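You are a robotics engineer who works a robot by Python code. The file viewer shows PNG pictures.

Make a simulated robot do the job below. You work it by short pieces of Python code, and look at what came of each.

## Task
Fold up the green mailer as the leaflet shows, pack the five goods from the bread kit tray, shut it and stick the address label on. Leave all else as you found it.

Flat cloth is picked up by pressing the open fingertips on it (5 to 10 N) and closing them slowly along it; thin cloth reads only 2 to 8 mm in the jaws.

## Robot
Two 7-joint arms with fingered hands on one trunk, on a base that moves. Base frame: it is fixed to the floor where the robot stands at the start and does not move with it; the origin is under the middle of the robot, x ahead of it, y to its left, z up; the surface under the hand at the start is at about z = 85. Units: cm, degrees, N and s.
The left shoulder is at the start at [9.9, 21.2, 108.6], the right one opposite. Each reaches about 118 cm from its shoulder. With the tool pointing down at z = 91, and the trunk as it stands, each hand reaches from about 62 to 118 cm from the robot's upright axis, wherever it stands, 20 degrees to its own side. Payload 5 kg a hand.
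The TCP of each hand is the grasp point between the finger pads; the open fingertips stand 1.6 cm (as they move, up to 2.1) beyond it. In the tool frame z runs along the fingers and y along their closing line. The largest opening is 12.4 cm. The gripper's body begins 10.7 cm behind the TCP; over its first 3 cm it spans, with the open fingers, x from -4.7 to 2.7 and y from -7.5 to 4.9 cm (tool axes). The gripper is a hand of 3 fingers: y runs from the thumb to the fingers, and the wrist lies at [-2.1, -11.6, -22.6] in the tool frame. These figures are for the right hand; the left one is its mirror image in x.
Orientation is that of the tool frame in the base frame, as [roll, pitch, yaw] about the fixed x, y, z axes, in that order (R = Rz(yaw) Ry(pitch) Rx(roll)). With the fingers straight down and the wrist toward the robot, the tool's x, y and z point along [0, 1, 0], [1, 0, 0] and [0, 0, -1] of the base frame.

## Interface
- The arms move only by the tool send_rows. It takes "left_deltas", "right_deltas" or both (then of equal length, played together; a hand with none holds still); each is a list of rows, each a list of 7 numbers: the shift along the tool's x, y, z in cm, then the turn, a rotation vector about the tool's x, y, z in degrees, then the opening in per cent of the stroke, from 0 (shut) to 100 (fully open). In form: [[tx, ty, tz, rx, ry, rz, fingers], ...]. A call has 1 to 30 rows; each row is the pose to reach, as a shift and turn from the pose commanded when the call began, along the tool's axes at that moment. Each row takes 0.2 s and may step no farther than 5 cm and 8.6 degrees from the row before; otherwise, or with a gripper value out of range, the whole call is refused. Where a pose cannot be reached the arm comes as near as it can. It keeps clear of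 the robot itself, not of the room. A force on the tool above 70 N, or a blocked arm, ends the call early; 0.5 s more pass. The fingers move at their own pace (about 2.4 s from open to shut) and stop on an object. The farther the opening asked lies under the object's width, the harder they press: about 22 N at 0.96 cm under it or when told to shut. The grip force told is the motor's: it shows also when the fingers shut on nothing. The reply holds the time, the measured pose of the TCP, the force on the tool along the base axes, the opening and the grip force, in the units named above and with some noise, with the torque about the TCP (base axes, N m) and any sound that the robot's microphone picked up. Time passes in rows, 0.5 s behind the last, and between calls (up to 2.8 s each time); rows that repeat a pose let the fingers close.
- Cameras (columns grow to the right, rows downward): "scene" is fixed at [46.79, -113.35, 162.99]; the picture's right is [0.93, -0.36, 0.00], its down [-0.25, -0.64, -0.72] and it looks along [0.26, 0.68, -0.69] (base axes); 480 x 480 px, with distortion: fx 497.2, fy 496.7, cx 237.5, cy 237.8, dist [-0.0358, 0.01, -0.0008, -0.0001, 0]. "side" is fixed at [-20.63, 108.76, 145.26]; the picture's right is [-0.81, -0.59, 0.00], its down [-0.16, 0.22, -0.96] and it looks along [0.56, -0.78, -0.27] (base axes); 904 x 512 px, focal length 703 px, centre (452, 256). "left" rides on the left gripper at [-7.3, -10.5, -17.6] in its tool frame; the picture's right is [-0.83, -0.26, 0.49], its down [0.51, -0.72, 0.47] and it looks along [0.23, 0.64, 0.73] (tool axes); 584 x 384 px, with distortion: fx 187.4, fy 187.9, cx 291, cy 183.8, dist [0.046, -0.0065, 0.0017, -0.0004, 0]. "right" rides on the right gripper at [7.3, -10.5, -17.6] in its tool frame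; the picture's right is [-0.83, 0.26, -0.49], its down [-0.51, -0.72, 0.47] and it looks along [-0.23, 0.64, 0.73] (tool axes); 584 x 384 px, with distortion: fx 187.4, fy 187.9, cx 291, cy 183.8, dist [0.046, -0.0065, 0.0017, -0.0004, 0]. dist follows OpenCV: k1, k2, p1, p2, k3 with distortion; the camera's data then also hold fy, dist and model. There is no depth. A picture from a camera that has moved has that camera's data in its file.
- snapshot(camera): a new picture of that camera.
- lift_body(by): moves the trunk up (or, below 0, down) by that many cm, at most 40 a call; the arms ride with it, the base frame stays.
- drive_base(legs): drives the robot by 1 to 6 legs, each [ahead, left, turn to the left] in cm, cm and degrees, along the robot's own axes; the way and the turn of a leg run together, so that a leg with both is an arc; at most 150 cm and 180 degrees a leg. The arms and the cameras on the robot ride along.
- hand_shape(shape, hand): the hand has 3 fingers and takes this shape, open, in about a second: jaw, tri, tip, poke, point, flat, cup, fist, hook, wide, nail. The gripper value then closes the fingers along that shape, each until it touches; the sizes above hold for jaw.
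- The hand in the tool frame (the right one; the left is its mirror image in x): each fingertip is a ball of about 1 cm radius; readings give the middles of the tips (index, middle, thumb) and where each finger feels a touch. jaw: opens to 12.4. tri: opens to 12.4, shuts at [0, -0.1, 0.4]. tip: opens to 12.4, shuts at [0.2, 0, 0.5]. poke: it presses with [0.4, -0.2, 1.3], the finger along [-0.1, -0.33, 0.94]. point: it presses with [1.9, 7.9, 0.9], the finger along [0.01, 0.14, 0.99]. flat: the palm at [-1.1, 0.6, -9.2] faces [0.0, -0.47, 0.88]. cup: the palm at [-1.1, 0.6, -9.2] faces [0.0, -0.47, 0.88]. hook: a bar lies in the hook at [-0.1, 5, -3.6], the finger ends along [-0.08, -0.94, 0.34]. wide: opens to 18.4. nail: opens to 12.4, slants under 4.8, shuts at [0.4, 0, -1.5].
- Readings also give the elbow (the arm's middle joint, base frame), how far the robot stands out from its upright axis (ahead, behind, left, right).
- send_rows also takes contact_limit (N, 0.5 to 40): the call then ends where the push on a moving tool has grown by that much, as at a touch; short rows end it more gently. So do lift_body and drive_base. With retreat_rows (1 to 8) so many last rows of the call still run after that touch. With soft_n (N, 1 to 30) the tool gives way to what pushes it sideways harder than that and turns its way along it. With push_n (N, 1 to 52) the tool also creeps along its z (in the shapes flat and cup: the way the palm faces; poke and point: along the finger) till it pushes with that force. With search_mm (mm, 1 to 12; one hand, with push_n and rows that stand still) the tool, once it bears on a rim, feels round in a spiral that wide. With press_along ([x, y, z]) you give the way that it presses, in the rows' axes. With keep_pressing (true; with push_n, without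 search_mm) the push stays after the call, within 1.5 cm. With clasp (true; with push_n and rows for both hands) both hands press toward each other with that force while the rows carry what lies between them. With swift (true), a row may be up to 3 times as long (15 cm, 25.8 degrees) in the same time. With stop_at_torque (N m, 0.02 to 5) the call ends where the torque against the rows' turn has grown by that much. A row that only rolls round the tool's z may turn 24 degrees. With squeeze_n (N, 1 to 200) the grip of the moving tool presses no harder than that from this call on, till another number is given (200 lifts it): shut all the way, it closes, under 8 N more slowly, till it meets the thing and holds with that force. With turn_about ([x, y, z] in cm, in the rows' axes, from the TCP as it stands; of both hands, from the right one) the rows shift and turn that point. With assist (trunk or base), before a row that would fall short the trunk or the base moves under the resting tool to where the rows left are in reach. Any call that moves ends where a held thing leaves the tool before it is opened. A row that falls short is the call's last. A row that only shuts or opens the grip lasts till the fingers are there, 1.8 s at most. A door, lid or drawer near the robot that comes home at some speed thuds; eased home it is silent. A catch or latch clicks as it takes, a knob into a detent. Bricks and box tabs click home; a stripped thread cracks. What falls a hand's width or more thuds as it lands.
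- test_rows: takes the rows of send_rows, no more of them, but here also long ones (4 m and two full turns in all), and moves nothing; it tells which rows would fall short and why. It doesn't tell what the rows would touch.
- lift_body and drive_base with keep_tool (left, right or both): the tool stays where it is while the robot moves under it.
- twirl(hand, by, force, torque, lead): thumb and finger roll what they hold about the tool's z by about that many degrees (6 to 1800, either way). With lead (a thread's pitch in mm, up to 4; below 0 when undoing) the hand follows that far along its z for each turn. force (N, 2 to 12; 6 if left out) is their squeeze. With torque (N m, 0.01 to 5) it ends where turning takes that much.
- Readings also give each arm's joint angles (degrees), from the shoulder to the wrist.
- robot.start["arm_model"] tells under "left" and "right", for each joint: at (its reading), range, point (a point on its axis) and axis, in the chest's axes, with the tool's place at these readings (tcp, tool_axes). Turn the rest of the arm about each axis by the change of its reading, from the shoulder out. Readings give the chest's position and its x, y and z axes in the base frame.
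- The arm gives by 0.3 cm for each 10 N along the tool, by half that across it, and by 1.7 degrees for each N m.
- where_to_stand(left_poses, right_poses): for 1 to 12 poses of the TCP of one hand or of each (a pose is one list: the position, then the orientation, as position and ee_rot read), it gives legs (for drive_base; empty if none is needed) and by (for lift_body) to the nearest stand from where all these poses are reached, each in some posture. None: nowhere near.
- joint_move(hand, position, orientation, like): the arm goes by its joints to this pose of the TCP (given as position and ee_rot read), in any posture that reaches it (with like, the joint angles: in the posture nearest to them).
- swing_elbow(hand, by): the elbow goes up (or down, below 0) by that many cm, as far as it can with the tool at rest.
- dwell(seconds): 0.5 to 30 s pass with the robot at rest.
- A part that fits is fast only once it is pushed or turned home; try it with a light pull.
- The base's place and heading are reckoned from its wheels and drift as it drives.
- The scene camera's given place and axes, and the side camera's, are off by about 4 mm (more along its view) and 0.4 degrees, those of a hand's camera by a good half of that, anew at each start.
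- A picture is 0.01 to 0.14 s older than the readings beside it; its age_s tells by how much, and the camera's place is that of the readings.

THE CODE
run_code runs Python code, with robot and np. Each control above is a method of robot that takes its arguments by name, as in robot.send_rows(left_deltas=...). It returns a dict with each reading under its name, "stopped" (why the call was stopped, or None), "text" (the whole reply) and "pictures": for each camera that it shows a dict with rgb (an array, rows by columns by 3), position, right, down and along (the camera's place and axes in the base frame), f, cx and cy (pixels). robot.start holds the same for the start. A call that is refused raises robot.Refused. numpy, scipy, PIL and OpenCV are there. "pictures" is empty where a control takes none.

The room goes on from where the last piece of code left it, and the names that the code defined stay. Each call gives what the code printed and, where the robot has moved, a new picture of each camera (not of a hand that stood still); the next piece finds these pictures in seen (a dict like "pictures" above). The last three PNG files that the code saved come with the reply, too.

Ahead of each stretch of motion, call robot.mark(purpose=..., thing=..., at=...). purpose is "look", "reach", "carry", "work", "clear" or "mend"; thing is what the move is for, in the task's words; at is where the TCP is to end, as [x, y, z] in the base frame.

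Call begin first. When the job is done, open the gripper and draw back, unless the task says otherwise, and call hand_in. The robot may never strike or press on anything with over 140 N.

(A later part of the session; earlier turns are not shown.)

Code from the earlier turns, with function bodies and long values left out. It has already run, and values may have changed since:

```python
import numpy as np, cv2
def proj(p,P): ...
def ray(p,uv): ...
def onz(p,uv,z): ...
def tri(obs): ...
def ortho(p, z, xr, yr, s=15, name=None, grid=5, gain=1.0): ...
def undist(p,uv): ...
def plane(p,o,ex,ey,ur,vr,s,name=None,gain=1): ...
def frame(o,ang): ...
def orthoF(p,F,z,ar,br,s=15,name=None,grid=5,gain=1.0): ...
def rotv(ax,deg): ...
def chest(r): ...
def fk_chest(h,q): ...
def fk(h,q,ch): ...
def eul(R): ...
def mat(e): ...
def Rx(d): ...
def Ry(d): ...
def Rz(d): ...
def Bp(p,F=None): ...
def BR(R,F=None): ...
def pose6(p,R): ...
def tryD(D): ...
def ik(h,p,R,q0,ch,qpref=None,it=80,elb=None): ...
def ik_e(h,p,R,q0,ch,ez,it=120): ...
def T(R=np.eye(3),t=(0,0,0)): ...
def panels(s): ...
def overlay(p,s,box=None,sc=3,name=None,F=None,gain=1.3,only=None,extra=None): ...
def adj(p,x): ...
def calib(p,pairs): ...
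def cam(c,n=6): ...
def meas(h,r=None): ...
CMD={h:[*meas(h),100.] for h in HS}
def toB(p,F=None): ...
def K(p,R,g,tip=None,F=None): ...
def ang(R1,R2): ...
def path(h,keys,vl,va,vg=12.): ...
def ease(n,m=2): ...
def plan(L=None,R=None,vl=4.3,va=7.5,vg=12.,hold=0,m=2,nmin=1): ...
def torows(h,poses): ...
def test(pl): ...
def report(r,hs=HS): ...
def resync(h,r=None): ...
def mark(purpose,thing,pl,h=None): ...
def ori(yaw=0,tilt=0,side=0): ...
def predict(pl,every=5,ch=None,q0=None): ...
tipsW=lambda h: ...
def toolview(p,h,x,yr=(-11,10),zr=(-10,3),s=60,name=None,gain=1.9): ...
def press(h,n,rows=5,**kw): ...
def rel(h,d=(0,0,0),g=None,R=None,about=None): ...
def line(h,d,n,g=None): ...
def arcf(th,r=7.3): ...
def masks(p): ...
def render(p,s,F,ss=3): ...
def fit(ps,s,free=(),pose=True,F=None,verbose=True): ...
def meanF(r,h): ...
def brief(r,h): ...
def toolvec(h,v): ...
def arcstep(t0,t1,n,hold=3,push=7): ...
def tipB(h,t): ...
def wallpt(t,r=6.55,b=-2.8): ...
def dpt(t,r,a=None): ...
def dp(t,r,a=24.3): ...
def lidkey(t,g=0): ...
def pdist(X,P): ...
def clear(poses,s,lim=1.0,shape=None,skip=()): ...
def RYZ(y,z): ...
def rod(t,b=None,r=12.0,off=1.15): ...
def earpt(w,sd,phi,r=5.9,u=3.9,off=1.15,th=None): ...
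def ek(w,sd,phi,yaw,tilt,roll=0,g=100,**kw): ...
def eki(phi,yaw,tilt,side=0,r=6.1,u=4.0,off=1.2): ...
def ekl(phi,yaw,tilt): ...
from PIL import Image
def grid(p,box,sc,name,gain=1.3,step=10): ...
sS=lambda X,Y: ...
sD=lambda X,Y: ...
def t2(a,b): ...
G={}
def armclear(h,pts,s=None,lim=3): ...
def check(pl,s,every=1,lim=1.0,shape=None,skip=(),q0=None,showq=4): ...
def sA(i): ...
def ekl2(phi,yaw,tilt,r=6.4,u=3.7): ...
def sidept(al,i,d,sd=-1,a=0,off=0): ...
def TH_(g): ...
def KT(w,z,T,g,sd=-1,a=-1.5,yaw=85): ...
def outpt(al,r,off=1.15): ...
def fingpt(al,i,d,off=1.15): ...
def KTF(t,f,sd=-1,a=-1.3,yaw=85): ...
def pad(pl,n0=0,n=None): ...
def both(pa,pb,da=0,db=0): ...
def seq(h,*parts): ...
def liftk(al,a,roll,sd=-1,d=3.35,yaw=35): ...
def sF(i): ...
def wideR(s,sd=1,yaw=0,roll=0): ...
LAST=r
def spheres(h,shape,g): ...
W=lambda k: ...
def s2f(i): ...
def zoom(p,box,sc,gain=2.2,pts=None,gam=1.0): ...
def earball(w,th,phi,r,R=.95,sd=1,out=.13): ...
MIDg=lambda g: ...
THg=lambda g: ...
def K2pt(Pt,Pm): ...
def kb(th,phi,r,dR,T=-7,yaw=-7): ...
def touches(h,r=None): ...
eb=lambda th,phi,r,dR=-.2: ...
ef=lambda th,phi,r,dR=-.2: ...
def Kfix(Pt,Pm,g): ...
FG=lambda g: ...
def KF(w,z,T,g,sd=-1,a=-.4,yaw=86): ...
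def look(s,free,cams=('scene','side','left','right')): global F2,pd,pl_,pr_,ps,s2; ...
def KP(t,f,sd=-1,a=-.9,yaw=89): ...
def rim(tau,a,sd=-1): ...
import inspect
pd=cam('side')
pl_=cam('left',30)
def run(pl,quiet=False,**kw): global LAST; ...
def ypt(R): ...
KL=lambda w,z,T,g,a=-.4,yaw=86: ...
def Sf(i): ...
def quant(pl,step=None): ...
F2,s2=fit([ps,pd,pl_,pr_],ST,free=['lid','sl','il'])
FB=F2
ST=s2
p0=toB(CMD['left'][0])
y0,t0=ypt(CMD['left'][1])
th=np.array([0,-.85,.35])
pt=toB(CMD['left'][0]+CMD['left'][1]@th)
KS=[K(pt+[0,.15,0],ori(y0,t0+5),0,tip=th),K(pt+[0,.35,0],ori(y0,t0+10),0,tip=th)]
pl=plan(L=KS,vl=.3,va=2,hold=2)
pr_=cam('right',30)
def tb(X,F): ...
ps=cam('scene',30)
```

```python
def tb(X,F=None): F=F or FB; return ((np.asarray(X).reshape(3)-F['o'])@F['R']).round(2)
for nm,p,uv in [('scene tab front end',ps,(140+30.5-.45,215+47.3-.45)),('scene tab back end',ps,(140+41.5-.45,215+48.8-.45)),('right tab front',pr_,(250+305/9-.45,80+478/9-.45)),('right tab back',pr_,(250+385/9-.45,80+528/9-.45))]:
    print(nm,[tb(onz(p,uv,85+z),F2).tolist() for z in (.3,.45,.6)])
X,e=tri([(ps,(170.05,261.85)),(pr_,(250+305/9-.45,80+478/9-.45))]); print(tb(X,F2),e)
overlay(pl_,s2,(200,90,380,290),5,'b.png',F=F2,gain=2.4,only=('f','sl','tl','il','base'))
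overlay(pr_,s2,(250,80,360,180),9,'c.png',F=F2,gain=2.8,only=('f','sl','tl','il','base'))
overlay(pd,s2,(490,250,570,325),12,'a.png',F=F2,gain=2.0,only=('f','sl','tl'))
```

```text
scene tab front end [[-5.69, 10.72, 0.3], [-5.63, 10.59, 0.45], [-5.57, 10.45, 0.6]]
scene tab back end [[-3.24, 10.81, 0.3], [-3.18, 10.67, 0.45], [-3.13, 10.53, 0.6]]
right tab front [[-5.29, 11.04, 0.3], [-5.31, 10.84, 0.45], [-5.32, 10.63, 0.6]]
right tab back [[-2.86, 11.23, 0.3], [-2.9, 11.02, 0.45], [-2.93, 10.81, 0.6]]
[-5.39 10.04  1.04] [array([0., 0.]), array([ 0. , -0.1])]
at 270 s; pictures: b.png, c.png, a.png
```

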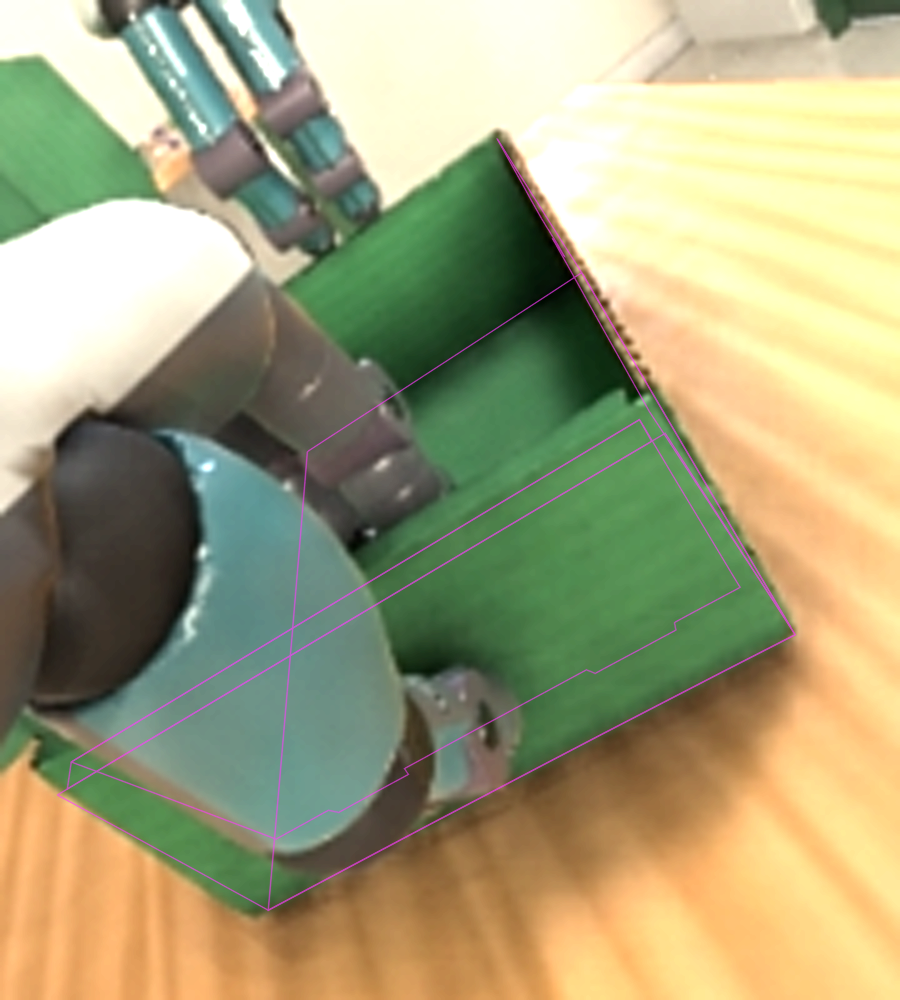

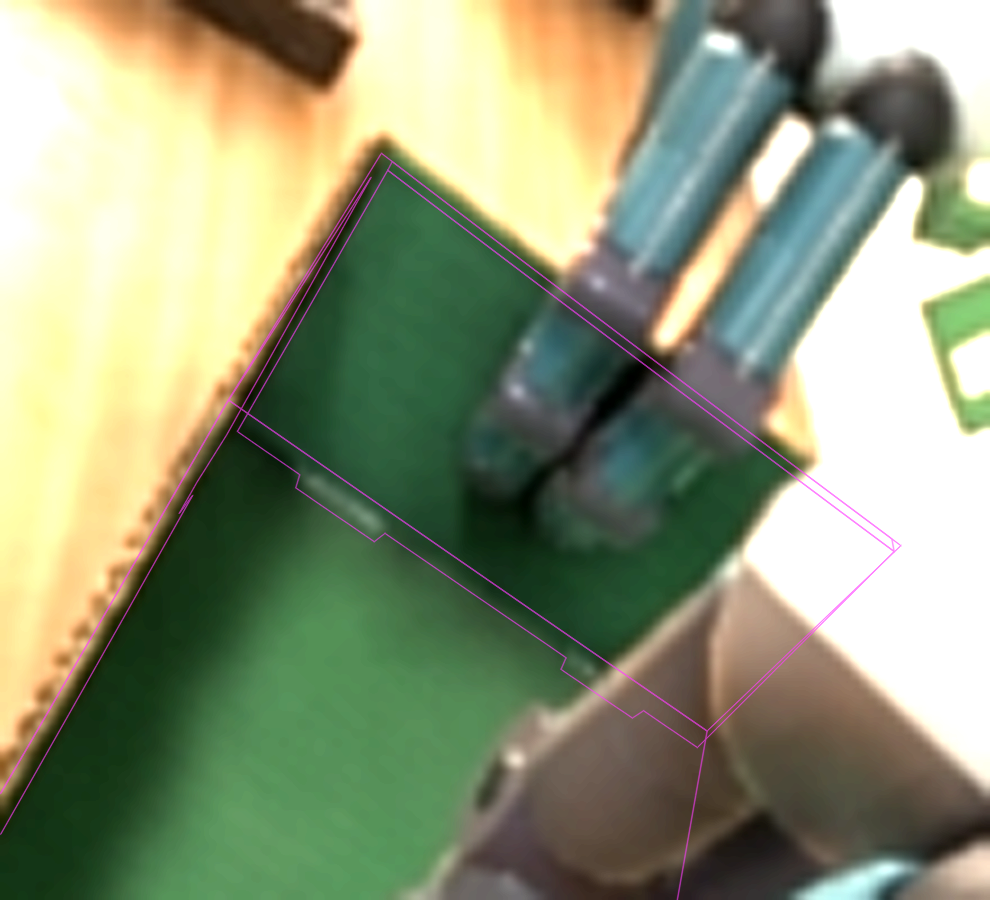

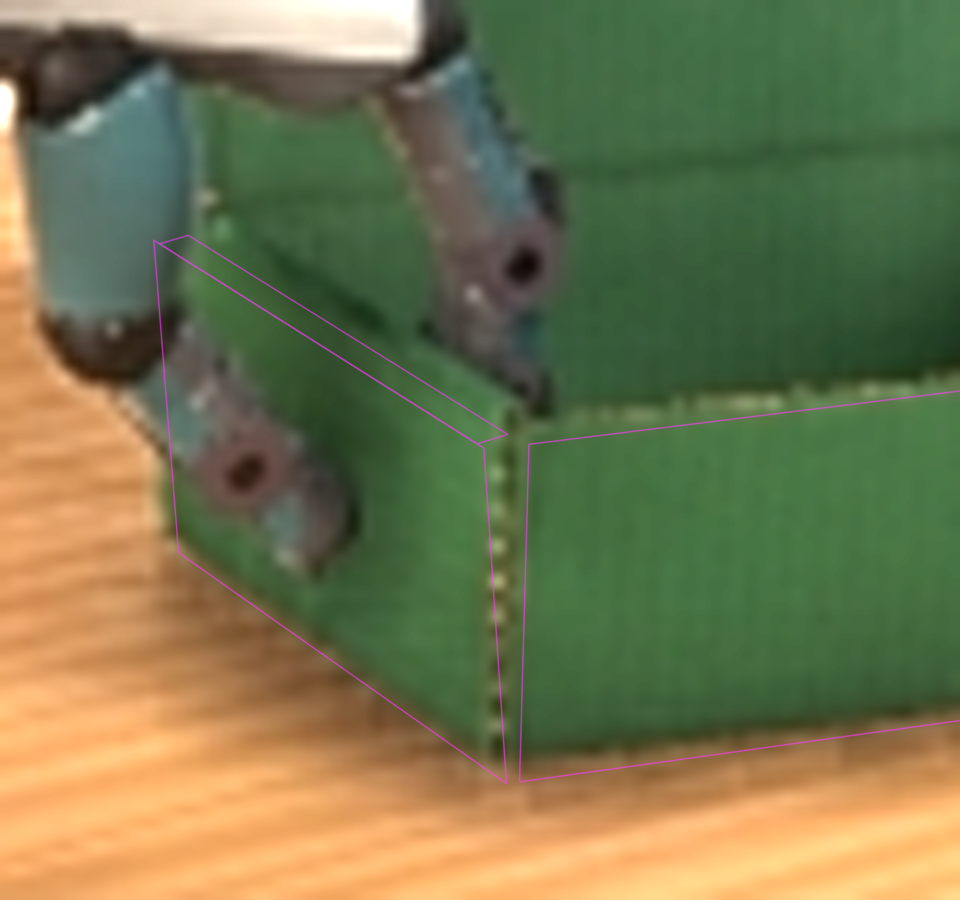

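```python
print(LAST['left_torque'],FB['R'].T@np.array(LAST['left_torque']))
resync('left'); print(toB(CMD['left'][0]),ypt(CMD['left'][1]))
KS=[K((-1.2,11.6,4.05),ori(-89.6,14),11),K((-1.2,11.15,3.4),ori(-89.6,7),13.5),K((-1.2,11.1,2.9),ori(-89.6,4),13.5)]
KS2=[K((-1.2,11.55,2.9),ori(-89.6,6),5),K((-1.2,11.9,2.95),ori(-89.6,11),0)]
pl=seq('left',(KS,dict(vl=.5,va=3,vg=5)),(KS2,dict(vl=.25,va=1.5,vg=3,hold=3)))
q=check(pl,dict(ST,sl=90,il=165),2,0.6,showq=30)
```

```text
[0.15, -0.08, -0.02] [ 0.16918271  0.0166496  -0.02      ]
[-1.19200805 12.14783745  4.54      ] (np.float64(-89.77549728593681), np.float64(18.901019510390675))
0  l[-1.2 12.1  4.5] g2  q[21, 62, -32, 110, 107, -52, -67] elb[-33.  58.  29.] | l.idx1/fl:-0.5 l.mid1/bl:-0.4 l.mid1/sl:-0.4 l.mid1/tl:-0.5 l.idx1/il:-1.2
2  l[-1.2 11.7  4.2] g10  | l.thtip/fl:0.4 l.thtip/sl:0.1 l.mid1/tl:0.4 l.midtip/il:-0.3
4  l[-1.2 11.3  3.7] g13  | l.thtip/fl:0.3 l.thtip/sl:0.0 l.midtip/il:0.3
6  l[-1.2 11.1  3.1] g14  | l.thtip/fl:0.3 l.thtip/sl:-0.0 l.midtip/il:0.2
8  l[-1.2 11.1  2.9] g13  | l.thtip/fl:0.2 l.thtip/sl:-0.1 l.midtip/il:0.1
10  l[-1.2 11.4  2.9] g8  | l.thtip/fl:0.0 l.thtip/sl:-0.3 l.midtip/il:-0.5
12  l[-1.2 11.7  2.9] g3  | l.thtip/fl:-0.1 l.mid1/bl:0.4 l.thtip/sl:-0.4 l.mid1/il:-1.1
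14  l[-1.2 11.8  2.9] g1  | l.thtip/fl:-0.2 l.mid1/bl:-0.1 l.thtip/sl:-0.5 l.mid1/il:-1.2
16  l[-1.2 11.9  3. ] g0  | l.idx1/fl:-0.3 l.mid1/bl:-0.3 l.thtip/sl:-0.5 l.mid2/tl:0.5 l.idx1/il:-1.1
18  l[-1.2 11.9  3. ] g0  | l.idx1/fl:-0.3 l.mid1/bl:-0.3 l.thtip/sl:-0.5 l.mid2/tl:0.5 l.idx1/il:-1.1
19  l[-1.2 11.9  3. ] g0  q[26, 61, -37, 111, 97, -53, -58] elb[-32.  57.  29.] | l.idx1/fl:-0.3 l.mid1/bl:-0.3 l.thtip/sl:-0.5 l.mid2/tl:0.5 l.idx1/il:-1.1
at 270 s; pictures: none, as the robot has not moved
```

```python
gs=[k[2] for k in pl['left']]; print(np.round(gs,1))
g=CMD['left'][2]; o=[]
for p,R,x in pl['left']:
    if x<2.5 and len(o)>6: g=0.
    elif abs(x-g)>=2: g=x
    o.append((p,R,g))
pl={'left':o}; print([round(k[2],1) for k in o])
mark('work','left side wall: press the inner wall out against the ears',pl); r=run(pl); touches('left')
```

```text
[ 1.6  4.8  9.5 12.  13.1 13.5 13.5 13.5 12.6 10.9  8.2  5.6  3.2  1.7
  0.6  0.2  0.   0.   0.   0. ]
[0.0, 4.8, 9.5, 12.0, 12.0, 12.0, 12.0, 12.0, 12.0, 12.0, 8.2, 5.6, 3.2, 0.0, 0.0, 0.0, 0.0, 0.0, 0.0, 0.0]
t 274.8 stopped: None
left tcp [-1.22 12.1   3.1 ] lag [-0.02  0.2   0.15] 0.4 F [-0.1  2.2 -0.8] w 1.32 gf 21.7 elb [-32.  57.  29.] q [26, 61, -37, 110, 98, -52, -59]
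   tips [[-0.84, 1.62, 0.35], [1.5, 1.74, 0.4], [-0.04, -0.78, 0.09]] box [[-2.04, 10.43, 3.08], [0.3, 10.33, 3.05], [-1.27, 12.84, 2.86]]
right tcp [ -0.71 -14.51   9.14] lag [ 0.1  -0.04 -0.02] 0.2 F [1.4 0.7 3. ] w 3.48 gf 0.1 elb [-33. -54.  25.] q [53, 37, -55, 106, 84, -74, -48]
   tips [[0.78, 2.71, 0.56], [-1.47, 2.62, 0.48], [0.0, -2.79, 0.47]] box [[-1.48, -11.79, 8.62], [0.77, -11.89, 8.73], [-0.7, -17.29, 8.62]]
   >> left_mean force: [0.3, 0.56, 0.14]
   >> left_touch: [[-0.82, 0.85, 0.29], [1.45, 0.9, 0.31], [-0.15, -0.05, 0.35]]
   >> right_mean force: [0.41, -0.07, 2.32]
   >> right_touch: [-, [-1.0, 2.29, 1.56], -]
   >> left joints allow a turn about the tool's z of: [150.0, -140.0]
idx ball [-2.04 10.43  3.08] touch-ball [ 0.01  0.77 -0.09]
mid ball [ 0.3  10.33  3.05] touch-ball [-0.06  0.84 -0.08]
th ball [-1.27 12.84  2.86] touch-ball [-0.1  -0.77 -0.11]
meanF [-0.06  0.63  0.14]
at 275 s; pictures: scene, left, side
```

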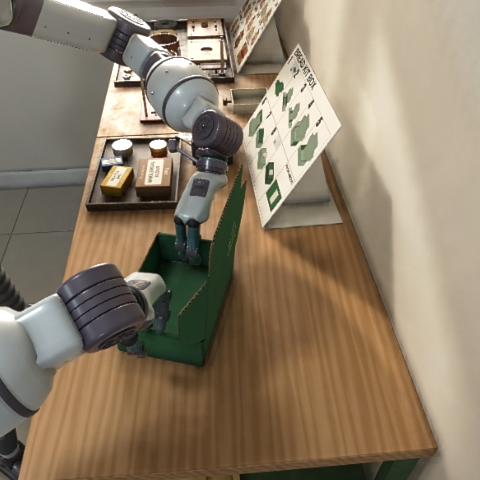

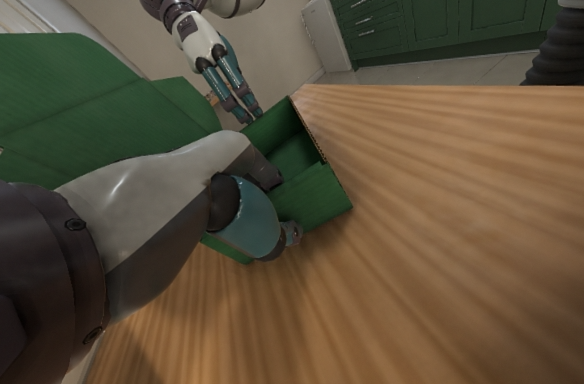

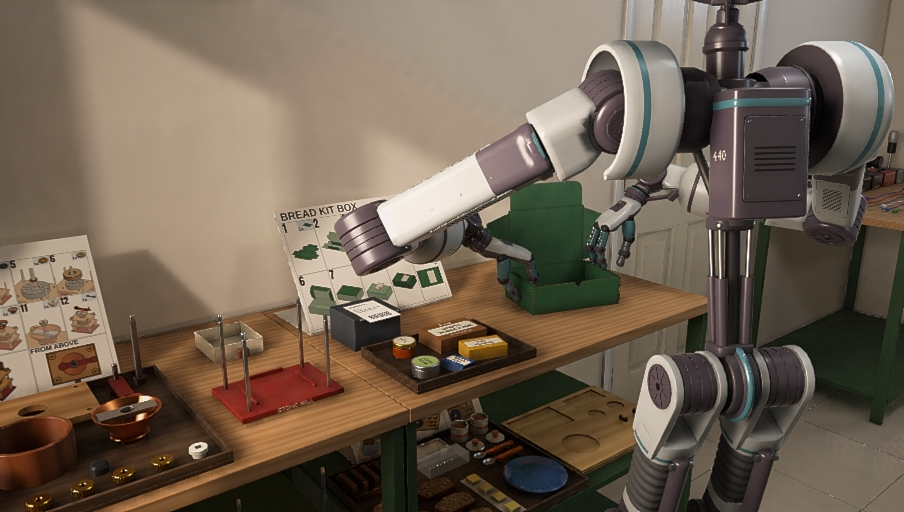

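```python
resync('left'); p=toB(CMD['left'][0]); print(p,ypt(CMD['left'][1]))
pc=np.array([0,.42,.3]); pt=toB(CMD['left'][0]+CMD['left'][1]@pc); print(pt)
KS=[K(pt+[0,0,-.15],ori(-89.6,6),0,tip=pc),K(pt+[0,0,-.3],ori(-89.6,2),0,tip=pc)]
KS2=[K((pt[0],pt[1],2.9),ori(-89.6,1),19)]
pl=seq('left',(KS,dict(vl=.3,va=2.5)),(KS2,dict(vl=.3,va=2.5,vg=6,hold=1)))
print([round(k[2],1) for k in pl['left']])
mark('work','left side wall: tabs into the slots',pl); r=run(pl); touches('left')
pr_=cam('right',30)
Image.fromarray(zoom(pr_,(250,80,360,180),9,3.0)).save('c.png')
```

```text
[-1.21488677 12.06331754  3.11722325] (np.float64(-89.38704019163553), np.float64(11.300436717542665))
[-1.21038578 11.59269691  2.90533656]
[0.0, 0.0, 0.0, 0.0, 0.0, 0.0, 1.6, 4.8, 9.5, 14.2, 17.4, 19.0, 19.0]
t 277.9 stopped: None
left tcp [-1.21 11.53  2.86] lag [-0.   -0.06 -0.04] 0.2 F [0.9 1.  0.1] w 3.41 gf 0.1 elb [-29.  56.  29.] q [32, 60, -42, 113, 85, -59, -47]
   tips [[-0.81, 2.66, 0.44], [1.63, 2.71, 0.48], [-0.01, -2.98, 0.39]] box [[-2.01, 8.86, 2.48], [0.43, 8.82, 2.44], [-1.24, 14.5, 2.41]]
right tcp [ -0.76 -14.52   9.17] lag [ 0.05 -0.05  0.01] 0.2 F [-1.  -0.1  2.6] w 3.48 gf 0.0 elb [-33. -54.  25.] q [53, 37, -55, 106, 84, -74, -48]
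   tips [[0.78, 2.71, 0.56], [-1.59, 2.69, 0.5], [0.0, -2.79, 0.47]] box [[-1.54, -11.8, 8.65], [0.83, -11.83, 8.74], [-0.76, -17.31, 8.65]]
   >> right_touch: [-, [-1.09, 2.4, 1.61], -]
   >> left joints allow a turn about the tool's z of: [160.0, -190.0]
   >> heard: click, click
meanF None
at 278 s; pictures: scene, left, side, c.png
```

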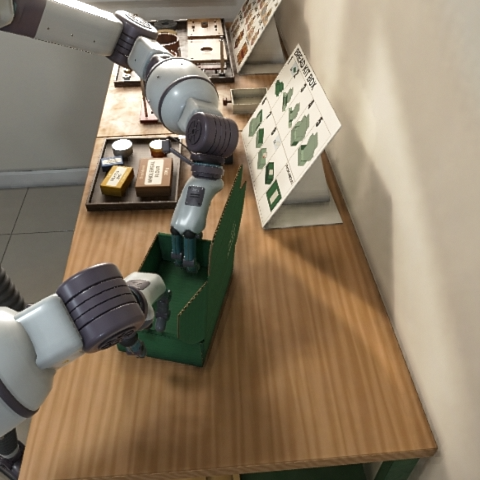

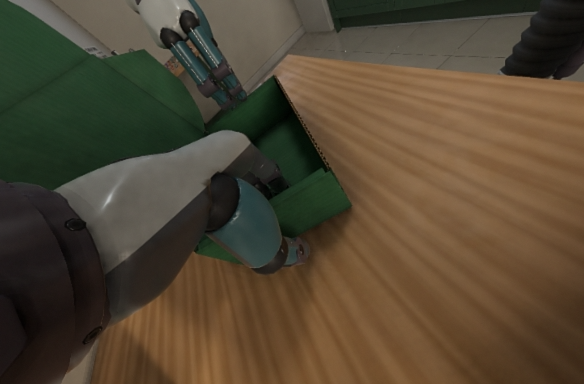

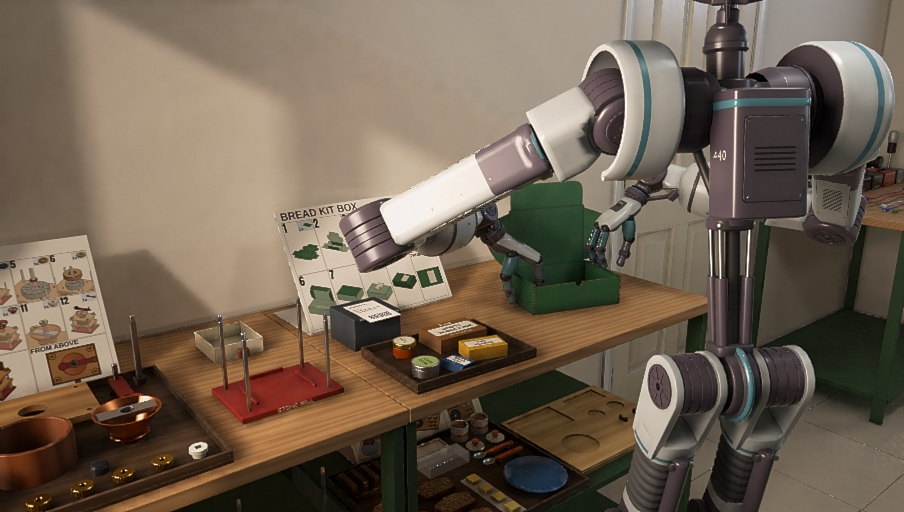

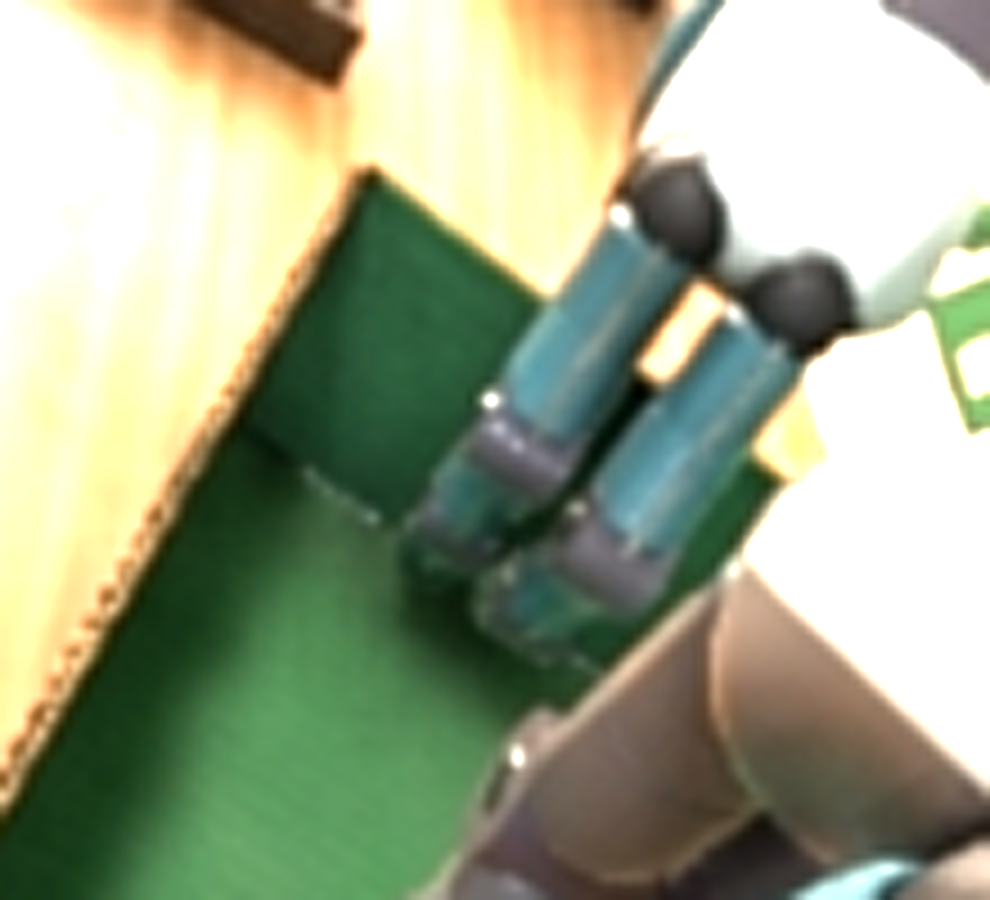

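```python
ST.update(sl=90,il=180,sr=90,ir=180)
look(ST,['lid','dr','dl','tuck']); FB=F2; ST=s2
print({k:np.round(v,2).tolist() for k,v in G.items()})
HB=np.degrees(np.arctan2(FB['R'][1,0],FB['R'][0,0])); print(HB)
GO={'flour':((63.86,-8.64),88.87,-18,(8.25,12.3)),'yellow':((54.65,-6.66),88.56,-31,(5.35,8.9)),'blue':((54.8,2.03),87.5,-6,(5.5,3.85)),'tin':((58.7,7.74),88.33,0,(5.5,)),'jar':((67.66,3.5),89.06,0,(4.8,))}
ch=chest(LAST)
for n,(c,z,hd,d) in GO.items():
    pb=toB(np.r_[c,z-1]); print(n,pb.round(1),'axis',round(hd-HB))
    for h,yaws in (('left',(-110,-90,-75,-60,-45,-20,0,16)),('right',(0,16,45,75,106,120))):
        q=np.array(LAST[h+'_joint angles']); s=''
        for y in (yaws if h=='left' else yaws[::-1]):
            k=K(pb,ori(y,0),50); q,ep,er,pts=ik(h,k[0],k[1],q,ch,it=80); s+=f'\n    {h} {y}: {ep:.1f}/{er:.0f} q{q.round(0).astype(int).tolist()} elb{toB(pts[3]).round(0)}'
        if n in('flour','blue','jar'): print(s)
```

```text
shift [ 0.04 -0.45] turn 0.41 {'lid': np.float64(-4.5), 'dr': np.float64(25.5), 'dl': np.float64(-1.3), 'tuck': np.float64(-5.3)} cost 1926
{'flour': [[58.06, -13.22, 89.06], [65.84, -15.75, 88.8], [69.75, -4.06, 88.75], [61.8, -1.53, 88.88]], 'yellow': [[50.09, -9.1, 88.5], [54.6, -11.84, 88.62], [59.3, -4.21, 88.6], [54.62, -1.49, 88.54]], 'blue': [[51.85, 0.45, 87.42], [57.37, -0.23, 87.41], [57.71, 3.63, 87.51], [52.24, 4.27, 87.64]], 'tin': [[58.71, 7.74, 88.33]], 'jar': [[67.66, 3.5, 89.06]], 'tray': [[45.61, -13.35, 87.13], [55.09, 14.45, 87.22]], 'block': [[85.5, -6.88, 92.25], [88.62, 3.95, 92.18]], 'label': [[83.52, -4.64, 92.51], [85.78, 2.95, 92.5]]}
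-33.28025200961278
flour [-18.4  37.2   2.9] axis 15

    left -110: 0.0/0 q[6, 100, -44, 119, 128, -43, -107] elb[-37.  66.  57.]
    left -90: 0.0/0 q[8, 104, -52, 122, 139, -27, -104] elb[-37.  66.  61.]
    left -75: 0.0/0 q[12, 105, -58, 124, 149, -16, -103] elb[-38.  65.  62.]
    left -60: 0.0/0 q[19, 106, -67, 128, 157, -5, -102] elb[-40.  66.  62.]
    left -45: 0.0/0 q[29, 106, -79, 131, 163, 6, -99] elb[-42.  66.  61.]
    left -20: 0.0/0 q[36, 105, -88, 137, 164, 28, -83] elb[-43.  67.  60.]
    left 0: 0.6/2 q[17, 103, -72, 140, 164, 47, -66] elb[-39.  66.  59.]
    left 16: 2.9/8 q[-7, 102, -49, 143, 164, 61, -54] elb[-36.  65.  58.]

    right 120: 0.0/0 q[53, -13, -81, 84, 67, -74, -44] elb[-23. -14.  19.]
    right 106: 0.0/0 q[51, -11, -81, 89, 58, -70, -28] elb[-24. -16.  18.]
    right 75: 0.0/0 q[44, -9, -81, 98, 32, -72, 6] elb[-28. -17.  14.]
    right 45: 0.0/0 q[36, -11, -81, 100, 6, -82, 33] elb[-33. -14.  11.]
    right 16: 0.0/0 q[29, -16, -81, 97, -14, -95, 54] elb[-38.  -8.  10.]
    right 0: 0.0/0 q[25, -20, -81, 93, -22, -102, 64] elb[-41.  -5.  10.]
yellow [-27.2  33.8   2.6] axis 2
blue [-31.8  41.1   1.5] axis 27

    left -110: 0.0/0 q[12, 108, -69, 126, 138, -30, -129] elb[-39.  65.  64.]
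    left -90: 0.0/0 q[22, 110, -82, 127, 156, -21, -134] elb[-42.  66.  65.]
    left -75: 0.0/0 q[37, 111, -97, 129, 164, -15, -133] elb[-47.  66.  64.]
    left -60: 0.0/0 q[55, 114, -113, 131, 164, -8, -126] elb[-53.  66.  63.]
    left -45: 0.0/0 q[67, 118, -124, 133, 164, -1, -118] elb[-58.  66.  61.]
    left -20: 0.0/0 q[80, 124, -137, 138, 164, 16, -106] elb[-65.  65.  58.]
    left 0: 0.0/0 q[87, 127, -144, 142, 164, 32, -96] elb[-68.  64.  55.]
    left 16: 0.7/1 q[86, 121, -147, 144, 159, 49, -76] elb[-63.  65.  54.]

    right 120: 0.0/0 q[45, -15, -89, 92, 56, -73, -32] elb[-28. -11.  16.]
    right 106: 0.0/0 q[42, -13, -89, 96, 46, -72, -17] elb[-29. -12.  14.]
    right 75: 0.0/0 q[34, -12, -89, 103, 18, -76, 13] elb[-35. -13.  10.]
    right 45: 0.0/0 q[24, -14, -90, 103, -6, -86, 37] elb[-42. -10.   8.]
    right 16: 0.0/0 q[16, -18, -90, 98, -26, -98, 56] elb[-48.  -5.   8.]
    right 0: 0.0/0 q[12, -21, -90, 94, -35, -104, 67] elb[-51.  -2.   9.]
tin [-31.7  48.    2.3] axis 33
jar [-21.9  49.4   3.1] axis 33

    left -110: 0.0/0 q[12, 107, -60, 111, 145, -46, -133] elb[-39.  65.  63.]
    left -90: 0.0/0 q[16, 109, -68, 113, 160, -36, -132] elb[-40.  65.  65.]
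    left -75: 0.0/0 q[30, 110, -82, 115, 164, -29, -126] elb[-44.  66.  64.]
    left -60: 0.0/0 q[46, 111, -95, 118, 164, -21, -117] elb[-48.  66.  63.]
    left -45: 0.0/0 q[56, 114, -105, 121, 164, -12, -108] elb[-52.  66.  62.]
    left -20: 0.0/0 q[64, 116, -113, 127, 164, 7, -91] elb[-56.  66.  61.]
    left 0: 0.0/0 q[61, 115, -114, 132, 164, 25, -76] elb[-55.  66.  62.]
    left 16: 0.0/0 q[45, 111, -102, 135, 164, 41, -57] elb[-49.  66.  63.]

    right 120: 6.3/4 q[55, -23, -88, 69, 69, -67, -42] elb[-22.  -6.  23.]
    right 106: 2.5/2 q[55, -23, -89, 75, 60, -62, -23] elb[-23.  -6.  22.]
    right 75: 0.0/0 q[50, -22, -91, 83, 32, -65, 16] elb[-25.  -6.  20.]
    right 45: 2.2/1 q[42, -23, -91, 85, 9, -79, 44] elb[-30.  -5.  16.]
    right 16: 9.7/6 q[33, -23, -90, 81, -10, -94, 65] elb[-36.  -4.  13.]
    right 0: 14.8/9 q[29, -23, -90, 77, -17, -102, 76] elb[-38.  -3.  12.]
at 278 s; pictures: none, as the robot has not moved
```

```python
from scipy.optimize import minimize
import time
DIM={'flour':(8.25,12.3,3.47),'yellow':(5.35,8.9,3.16),'blue':(5.5,3.85,2.1),'tin':(5.5,5.5,2.93),'jar':(4.8,4.8,3.66)}   # (across, along grip, height)
ROUND=('tin','jar')
def sdf_item(X,n,c,yaw,z0):
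    w,l,h=DIM[n]; t=np.radians(yaw); d=X[:,:2]-c; dz=np.abs(X[:,2]-z0-h/2)-h/2
    if n in ROUND: q=np.c_[np.hypot(d[:,0],d[:,1])-w/2,dz]
    else: q=np.c_[np.abs(d@[np.cos(t),np.sin(t)])-l/2,np.abs(d@[-np.sin(t),np.cos(t)])-w/2,dz]
    return np.linalg.norm(np.maximum(q,0),axis=1)+np.minimum(q.max(1),0)
def outline(n,c,yaw,z):
    w,l,h=DIM[n]; t=np.radians(yaw)
    if n in ROUND: u=np.linspace(0,6.283,16,endpoint=False); P=np.c_[np.cos(u),np.sin(u)]*w/2
    else:
        u=np.linspace(-1,1,5)[:-1]; P=np.vstack([np.c_[u,-u*0-1],np.c_[u*0+1,u],np.c_[-u,u*0+1],np.c_[u*0-1,-u]])*[l/2,w/2]; P=P@np.array([[np.cos(t),np.sin(t)],[-np.sin(t),np.cos(t)]])
    return np.c_[P+c,np.full(len(P),z)]
HS_={}
for n in DIM:
    nn,X,rr=spheres('left','wide',(DIM[n][1]+1.0)/18.4*100); k=[i for i,x in enumerate(nn) if x.startswith(('idx','mid','th'))]
    rr=rr.copy()
    for i,x in enumerate(nn):
        if x in('mid2','idx2'): rr[i]+=.2
    HS_[n]=(X[k],rr[k])
GD={'flour':1.45,'yellow':1.3,'blue':.75,'tin':1.2,'jar':1.2}
def score(x,order,stack,verbose=False):
    P={n:(x[3*i:3*i+2],x[3*i+2]*20) for i,n in enumerate(order)}; z0={n:.3+(DIM[stack[n]][2] if n in stack else 0) for n in order}; m={}
    for i,n in enumerate(order):
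        c,y=P[n]; O=outline(n,c,y,z0[n]+1)
        m[n+' side']=11.35-np.abs(O[:,1]).max()-1.0; m[n+' front']=O[:,0].min()+7.75-.9; m[n+' back']=7.75-O[:,0].max()+.1
        m[n+' yaw']=min(y+125,10-y)/10+.4
        X,rr=HS_[n]; R=ori(y,0); Xw=X@R.T+[c[0],c[1],z0[n]+DIM[n][2]-GD[n]+.4]
        dz=np.maximum(0,Xw[:,2]-7.65)
        def wall(d): return np.where(dz>0,np.hypot(np.maximum(d,0),dz),d)-rr
        m[n+' hand/wall']=min(wall(11.35-np.abs(Xw[:,1])).min(),wall(Xw[:,0]+7.75).min(),(7.75-Xw[:,0]-rr).min())
        for k in order[:i]:
            m[n+' hand/'+k]=(sdf_item(Xw,k,*P[k],z0[k])-rr).min()+(.5 if stack.get(n)==k else 0)
            if stack.get(n)==k: m[n+' on']=-sdf_item(np.array([[c[0],c[1],z0[k]+DIM[k][2]/2]])*1.,k,*P[k],z0[k])[0]*0+1 if False else (lambda d,t:min(DIM[k][1]/2-abs(d@[np.cos(t),np.sin(t)]),DIM[k][0]/2-abs(d@[-np.sin(t),np.cos(t)]))-1.5)(c-P[k][0],np.radians(P[k][1]))
            elif stack.get(n)==stack.get(k):
                zz=z0[n]+1.05
                def s2d(A,B): 
                    O=outline(A,*P[A],0); w,l,h=DIM[B]; t=np.radians(P[B][1]); d=O[:,:2]-P[B][0]
                    if B in ROUND: return (np.hypot(*d.T)-w/2).min()
                    q=np.c_[np.abs(d@[np.cos(t),np.sin(t)])-l/2,np.abs(d@[-np.sin(t),np.cos(t)])-w/2]; return (np.linalg.norm(np.maximum(q,0),axis=1)+np.minimum(q.max(1),0)).min()
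                m[n+'/'+k]=min(s2d(n,k),s2d(k,n),np.linalg.norm(c-P[k][0])-(min(DIM[n][:2])+min(DIM[k][:2]))/2)
    v=np.array(list(m.values()))
    if verbose: print({n:(P[n][0].round(1).tolist(),round(P[n][1])) for n in order},{k:round(float(a),2) for k,a in m.items() if a<v.min()+.25})
    return v
def search(order,stack,T=20,seed=0):
    rng=np.random.default_rng(seed); best=(-9,None); t0=time.time()
    while time.time()-t0<T:
        x0=np.concatenate([[rng.uniform(-4,4),rng.uniform(-7,7),rng.choice([-90,-90,0,-45])/20] if n!='flour' else [rng.choice([-2,3.2]),rng.uniform(-2,2),-4.5] for n in order])
        r=minimize(lambda z:-z[-1],np.r_[x0,-3],constraints={'type':'ineq','fun':lambda z:score(z[:-1],order,stack)-z[-1]},method='SLSQP',options=dict(maxiter=30,eps=1e-3))
        s=score(r.x[:-1],order,stack).min()
        if s>best[0]: best=(s,r.x[:-1])
    print(order,stack,round(best[0],2)); score(best[1],order,stack,True); return best
b1=search(['jar','flour','yellow'],{},15)
b2=search(['flour','yellow','jar'],{},15)
b3=search(['yellow','jar','flour'],{},15)
```

```text
['jar', 'flour', 'yellow'] {} 0.16
{'jar': ([4.4, -3.4], -93), 'flour': ([-2.3, -2.1], -91), 'yellow': ([-0.2, 7.0], 0)} {'flour front': 0.37, 'flour hand/wall': 0.37, 'flour/jar': 0.16, 'yellow hand/wall': 0.16, 'yellow/flour': 0.29}
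['flour', 'yellow', 'jar'] {} 0.06
{'flour': ([-1.5, -2.2], -99), 'yellow': ([-0.3, 6.7], -10), 'jar': ([4.9, -4.5], -93)} {'flour hand/wall': 0.21, 'yellow side': 0.27, 'yellow hand/wall': 0.06, 'yellow/flour': 0.07, 'jar hand/wall': 0.13, 'jar/flour': 0.13}
['yellow', 'jar', 'flour'] {} 0.37
{'yellow': ([-3.8, 1.5], -90), 'jar': ([-1.3, -7.1], 0), 'flour': ([3.4, 2.2], -90)} {'yellow front': 0.37, 'jar hand/wall': 0.53, 'flour back': 0.37, 'flour hand/wall': 0.41, 'flour/yellow': 0.37}
at 278 s; pictures: none, as the robot has not moved
```

```python
x=np.array([3.3,2.0,-4.5, -4.0,2.6,-4.5, -.8,-7.0,0, 3.0,-1.2,-4.5, 3.2,4.6,-4.5])
v=score(x,['flour','yellow','jar','blue','tin'],{'blue':'flour','tin':'flour'},True); print(np.sort(v)[:12].round(2))
IT={'flour':[np.array([63.86,-8.64]),85.4,-18-90],'yellow':[np.array([54.65,-6.66]),85.4,-31-90],'blue':[np.array([54.8,2.03]),85.4,-6-90],'tin':[np.array([58.7,7.74]),85.4,-108],'jar':[np.array([67.66,3.5]),85.4,-108]}
def wire(n,it=None):
    c,z0,y=it or IT[n]; h=DIM[n][2]; A=outline(n,c,y,z0+h); B=outline(n,c,y,z0); L=[np.vstack([A,A[:1]]),np.vstack([B,B[:1]])]
    if n not in ROUND: L+=[np.array([A[i],B[i]]) for i in (0,4,8,12)]
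    return L
def ovit(p,names,box=None,sc=3,gain=1.3,name=None,pad=14):
    if box is None:
        uv=np.vstack([proj(p,l) for n in names for l in wire(n)]); h,w=p['rgb'].shape[:2]
        box=(max(0,int(uv[:,0].min())-pad),max(0,int(uv[:,1].min())-pad),min(w,int(uv[:,0].max())+pad),min(h,int(uv[:,1].max())+pad)); sc=min(12,950//max(box[2]-box[0],box[3]-box[1]))
    im=zoom(p,box,sc,gain); o=im.copy()
    for n in names:
        for l in wire(n):
            uv=(proj(p,l)-box[:2]+.5)*sc-.5; cv2.polylines(o,[np.round(uv*8).astype(np.int32)],False,(255,0,255),1,cv2.LINE_AA,3)
    im=cv2.addWeighted(im,.4,o,.6,0); print(name,box,sc)
    if name: Image.fromarray(im).save(name)
    return im
def KG(n,dz,g,tilt=0,it=None,xo=.2):
    c,z0,y=it or IT[n]; R=ori(y,tilt); p=np.r_[c,z0+DIM[n][2]-GD[n]+.42+dz]-R@[xo,0,0]; return (p,R,float(g))
ovit(ps,list(IT),name='a.png'); ovit(pd,list(IT),name='b.png')
KS=[K((-1.25,11.55,7),ori(-89,1),19),K((-2,12.5,11.5),ori(-88,1),24),K((-9,23,14),ori(-82,0),55),KG('flour',8,82)]
KR=[K((-.9,-15,12),ori(90,0),28),K((-4,-21,15),ori(80,5),28)]
pl=plan(L=KS,R=KR,vl=4.3,va=7.5,vg=7.5)
q=check(pl,ST,1,1.0,showq=3); test(pl)
```

```text
{'flour': ([3.3, 2.0], -90), 'yellow': ([-4.0, 2.6], -90), 'jar': ([-0.8, -7.0], 0), 'blue': ([3.0, -1.2], -90), 'tin': ([3.2, 4.6], -90)} {'tin hand/blue': -1.3}
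[-1.3   0.17  0.27  0.43  0.45  0.5   0.56  0.57  0.81  0.93  0.95  0.95]
a.png (85, 124, 186, 211) 9
b.png (378, 302, 521, 394) 6
0  l[-1.2 11.8  4.2] g19  q[32, 60, -42, 114, 85, -60, -45] elb[-28.  57.  29.] r[ -0.9 -14.1   9.5] g28  q[53, 37, -55, 106, 84, -75, -48] elb[-33. -53.  25.] | r.idxtip/sr:0.7 r.idxtip/tr:0.5 r.idxtip/ir:0.5
1  l[-1.2 11.6  6.9] g19  r[ -0.9 -14.2  10.1] g28  | l.thtip/sl:0.9 l.th1/tl:0.9
2  l[-1.8 12.2 10.8] g22  r[ -0.9 -14.5  11.1] g28  | 
3  l[-3.  13.9 12.5] g29  q[33, 67, -37, 122, 89, -60, -38] elb[-30.  60.  35.] r[ -0.9 -15.   12. ] g28  q[55, 38, -54, 106, 86, -77, -47] elb[-33. -54.  26.] | 
4  l[-4.5 16.1 13.2] g36  r[ -1.  -15.6  12.7] g28  | 
5  l[-6.1 18.6 13.7] g44  r[ -1.3 -16.4  13.4] g28  | 
6  l[-7.8 21.2 14. ] g51  q[22, 85, -33, 129, 97, -47, -41] elb[-35.  65.  47.] r[ -1.7 -17.1  13.9] g28  q[55, 41, -52, 109, 88, -77, -45] elb[-34. -56.  27.] | 
7  l[-9.8 24.1 14. ] g58  r[ -2.1 -17.9  14.3] g28  | 
8  l[-11.9  27.4  13.6] g65  r[ -2.6 -18.7  14.6] g28  | 
9  l[-14.2  30.7  12.9] g71  q[20, 107, -49, 132, 123, -25, -67] elb[-40.  65.  64.] r[ -3.1 -19.5  14.8] g28  q[52, 45, -49, 112, 89, -74, -43] elb[-37. -58.  28.] | 
10  l[-16.4  33.9  11.9] g77  r[ -3.5 -20.3  15. ] g28  | 
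11  l[-17.9  36.   11.2] g80  r[ -3.8 -20.8  15. ] g28  | 
12  l[-18.6  37.1  10.8] g82  q[32, 112, -69, 130, 137, -23, -88] elb[-44.  65.  66.] r[ -4. -21.  15.] g28  q[50, 48, -48, 114, 90, -71, -42] elb[-40. -60.  28.] | 
n 13 test: every row is in reach
left fingertips at the last pose, as now bent (base frame): [[62.0, -10.9, 95.1], [64.3, -11.6, 95.1], [64.5, -5.8, 95.2]]
right fingertips at the last pose, as now bent (base frame): [[45.1, -62.7, 99.7], [46.9, -64.4, 99.7], [42.0, -67.2, 99.3]]
at 278 s; pictures: scene, side, a.png, b.png
```

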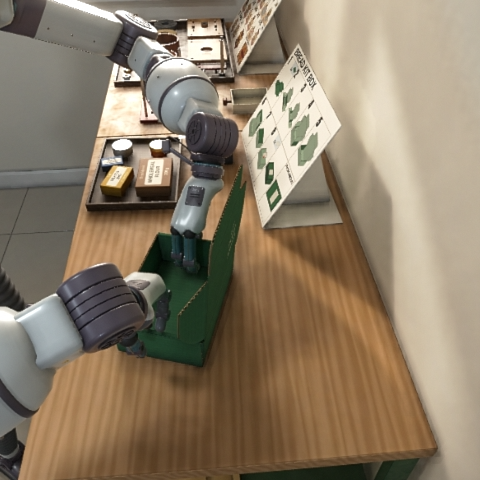

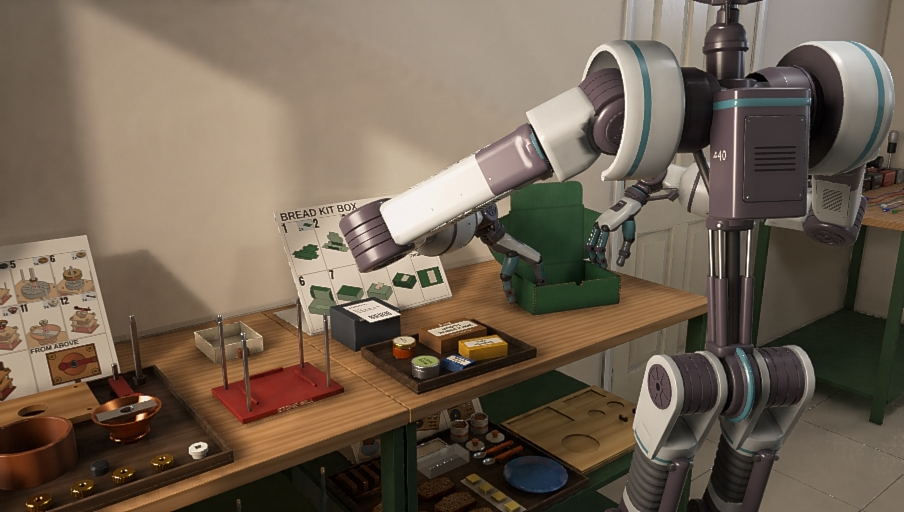

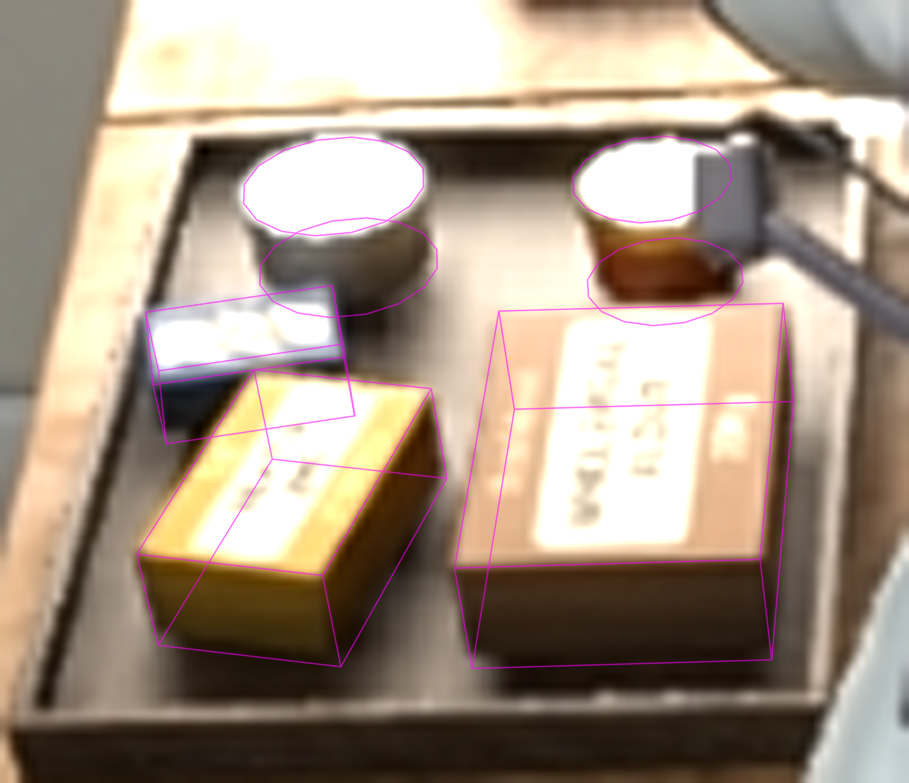

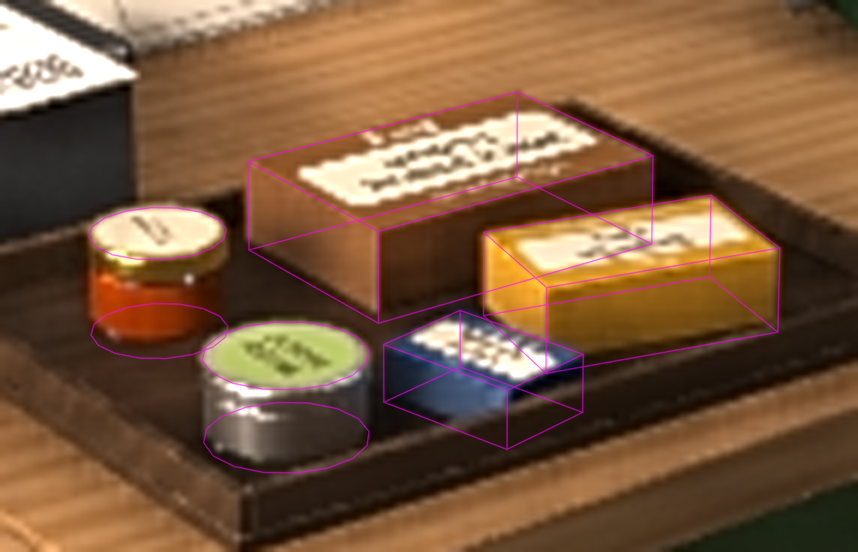

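```python
pl=quant(pl); pl['left'][-1]=(*pl['left'][-1][:2],82.)
mark('reach','flour pack on the bread kit tray',pl,'left'); r=run(pl)
pl_=cam('left',12); ovit(pl_,list(IT),name='a.png',gain=1.4)
```

```text
t 281.1 stopped: None
left tcp [-18.66  37.08  10.7 ] lag [-0.07 -0.02 -0.14] 0.2 F [-0.1 -0.2  0.7] w 9.73 gf 0.0 elb [-45.  66.  66.] q [33, 111, -70, 130, 136, -23, -87]
   tips [[-0.9, 5.81, 0.51], [1.59, 5.61, 0.54], [0.0, -5.87, 0.36]] box [[-18.01, 31.24, 10.18], [-15.66, 32.08, 10.15], [-20.18, 42.75, 10.35]]
right tcp [ -4.04 -21.04  15.05] lag [-0.04 -0.04  0.05] 0.3 F [0.2 0.8 0.4] w 3.52 gf 0.0 elb [-40. -60.  28.] q [49, 48, -47, 114, 90, -71, -43]
   tips [[0.78, 2.71, 0.56], [-1.59, 2.69, 0.5], [0.0, -2.79, 0.47]] box [[-4.33, -18.19, 14.74], [-2.0, -18.63, 14.8], [-4.51, -23.73, 14.33]]
   >> left joints allow a turn about the tool's z of: [160.0, -50.0]
   >> right joints allow a turn about the tool's z of: [120.0, -160.0]
a.png (264, 155, 555, 384) 3
at 281 s; pictures: scene, right, left, side, a.png
```

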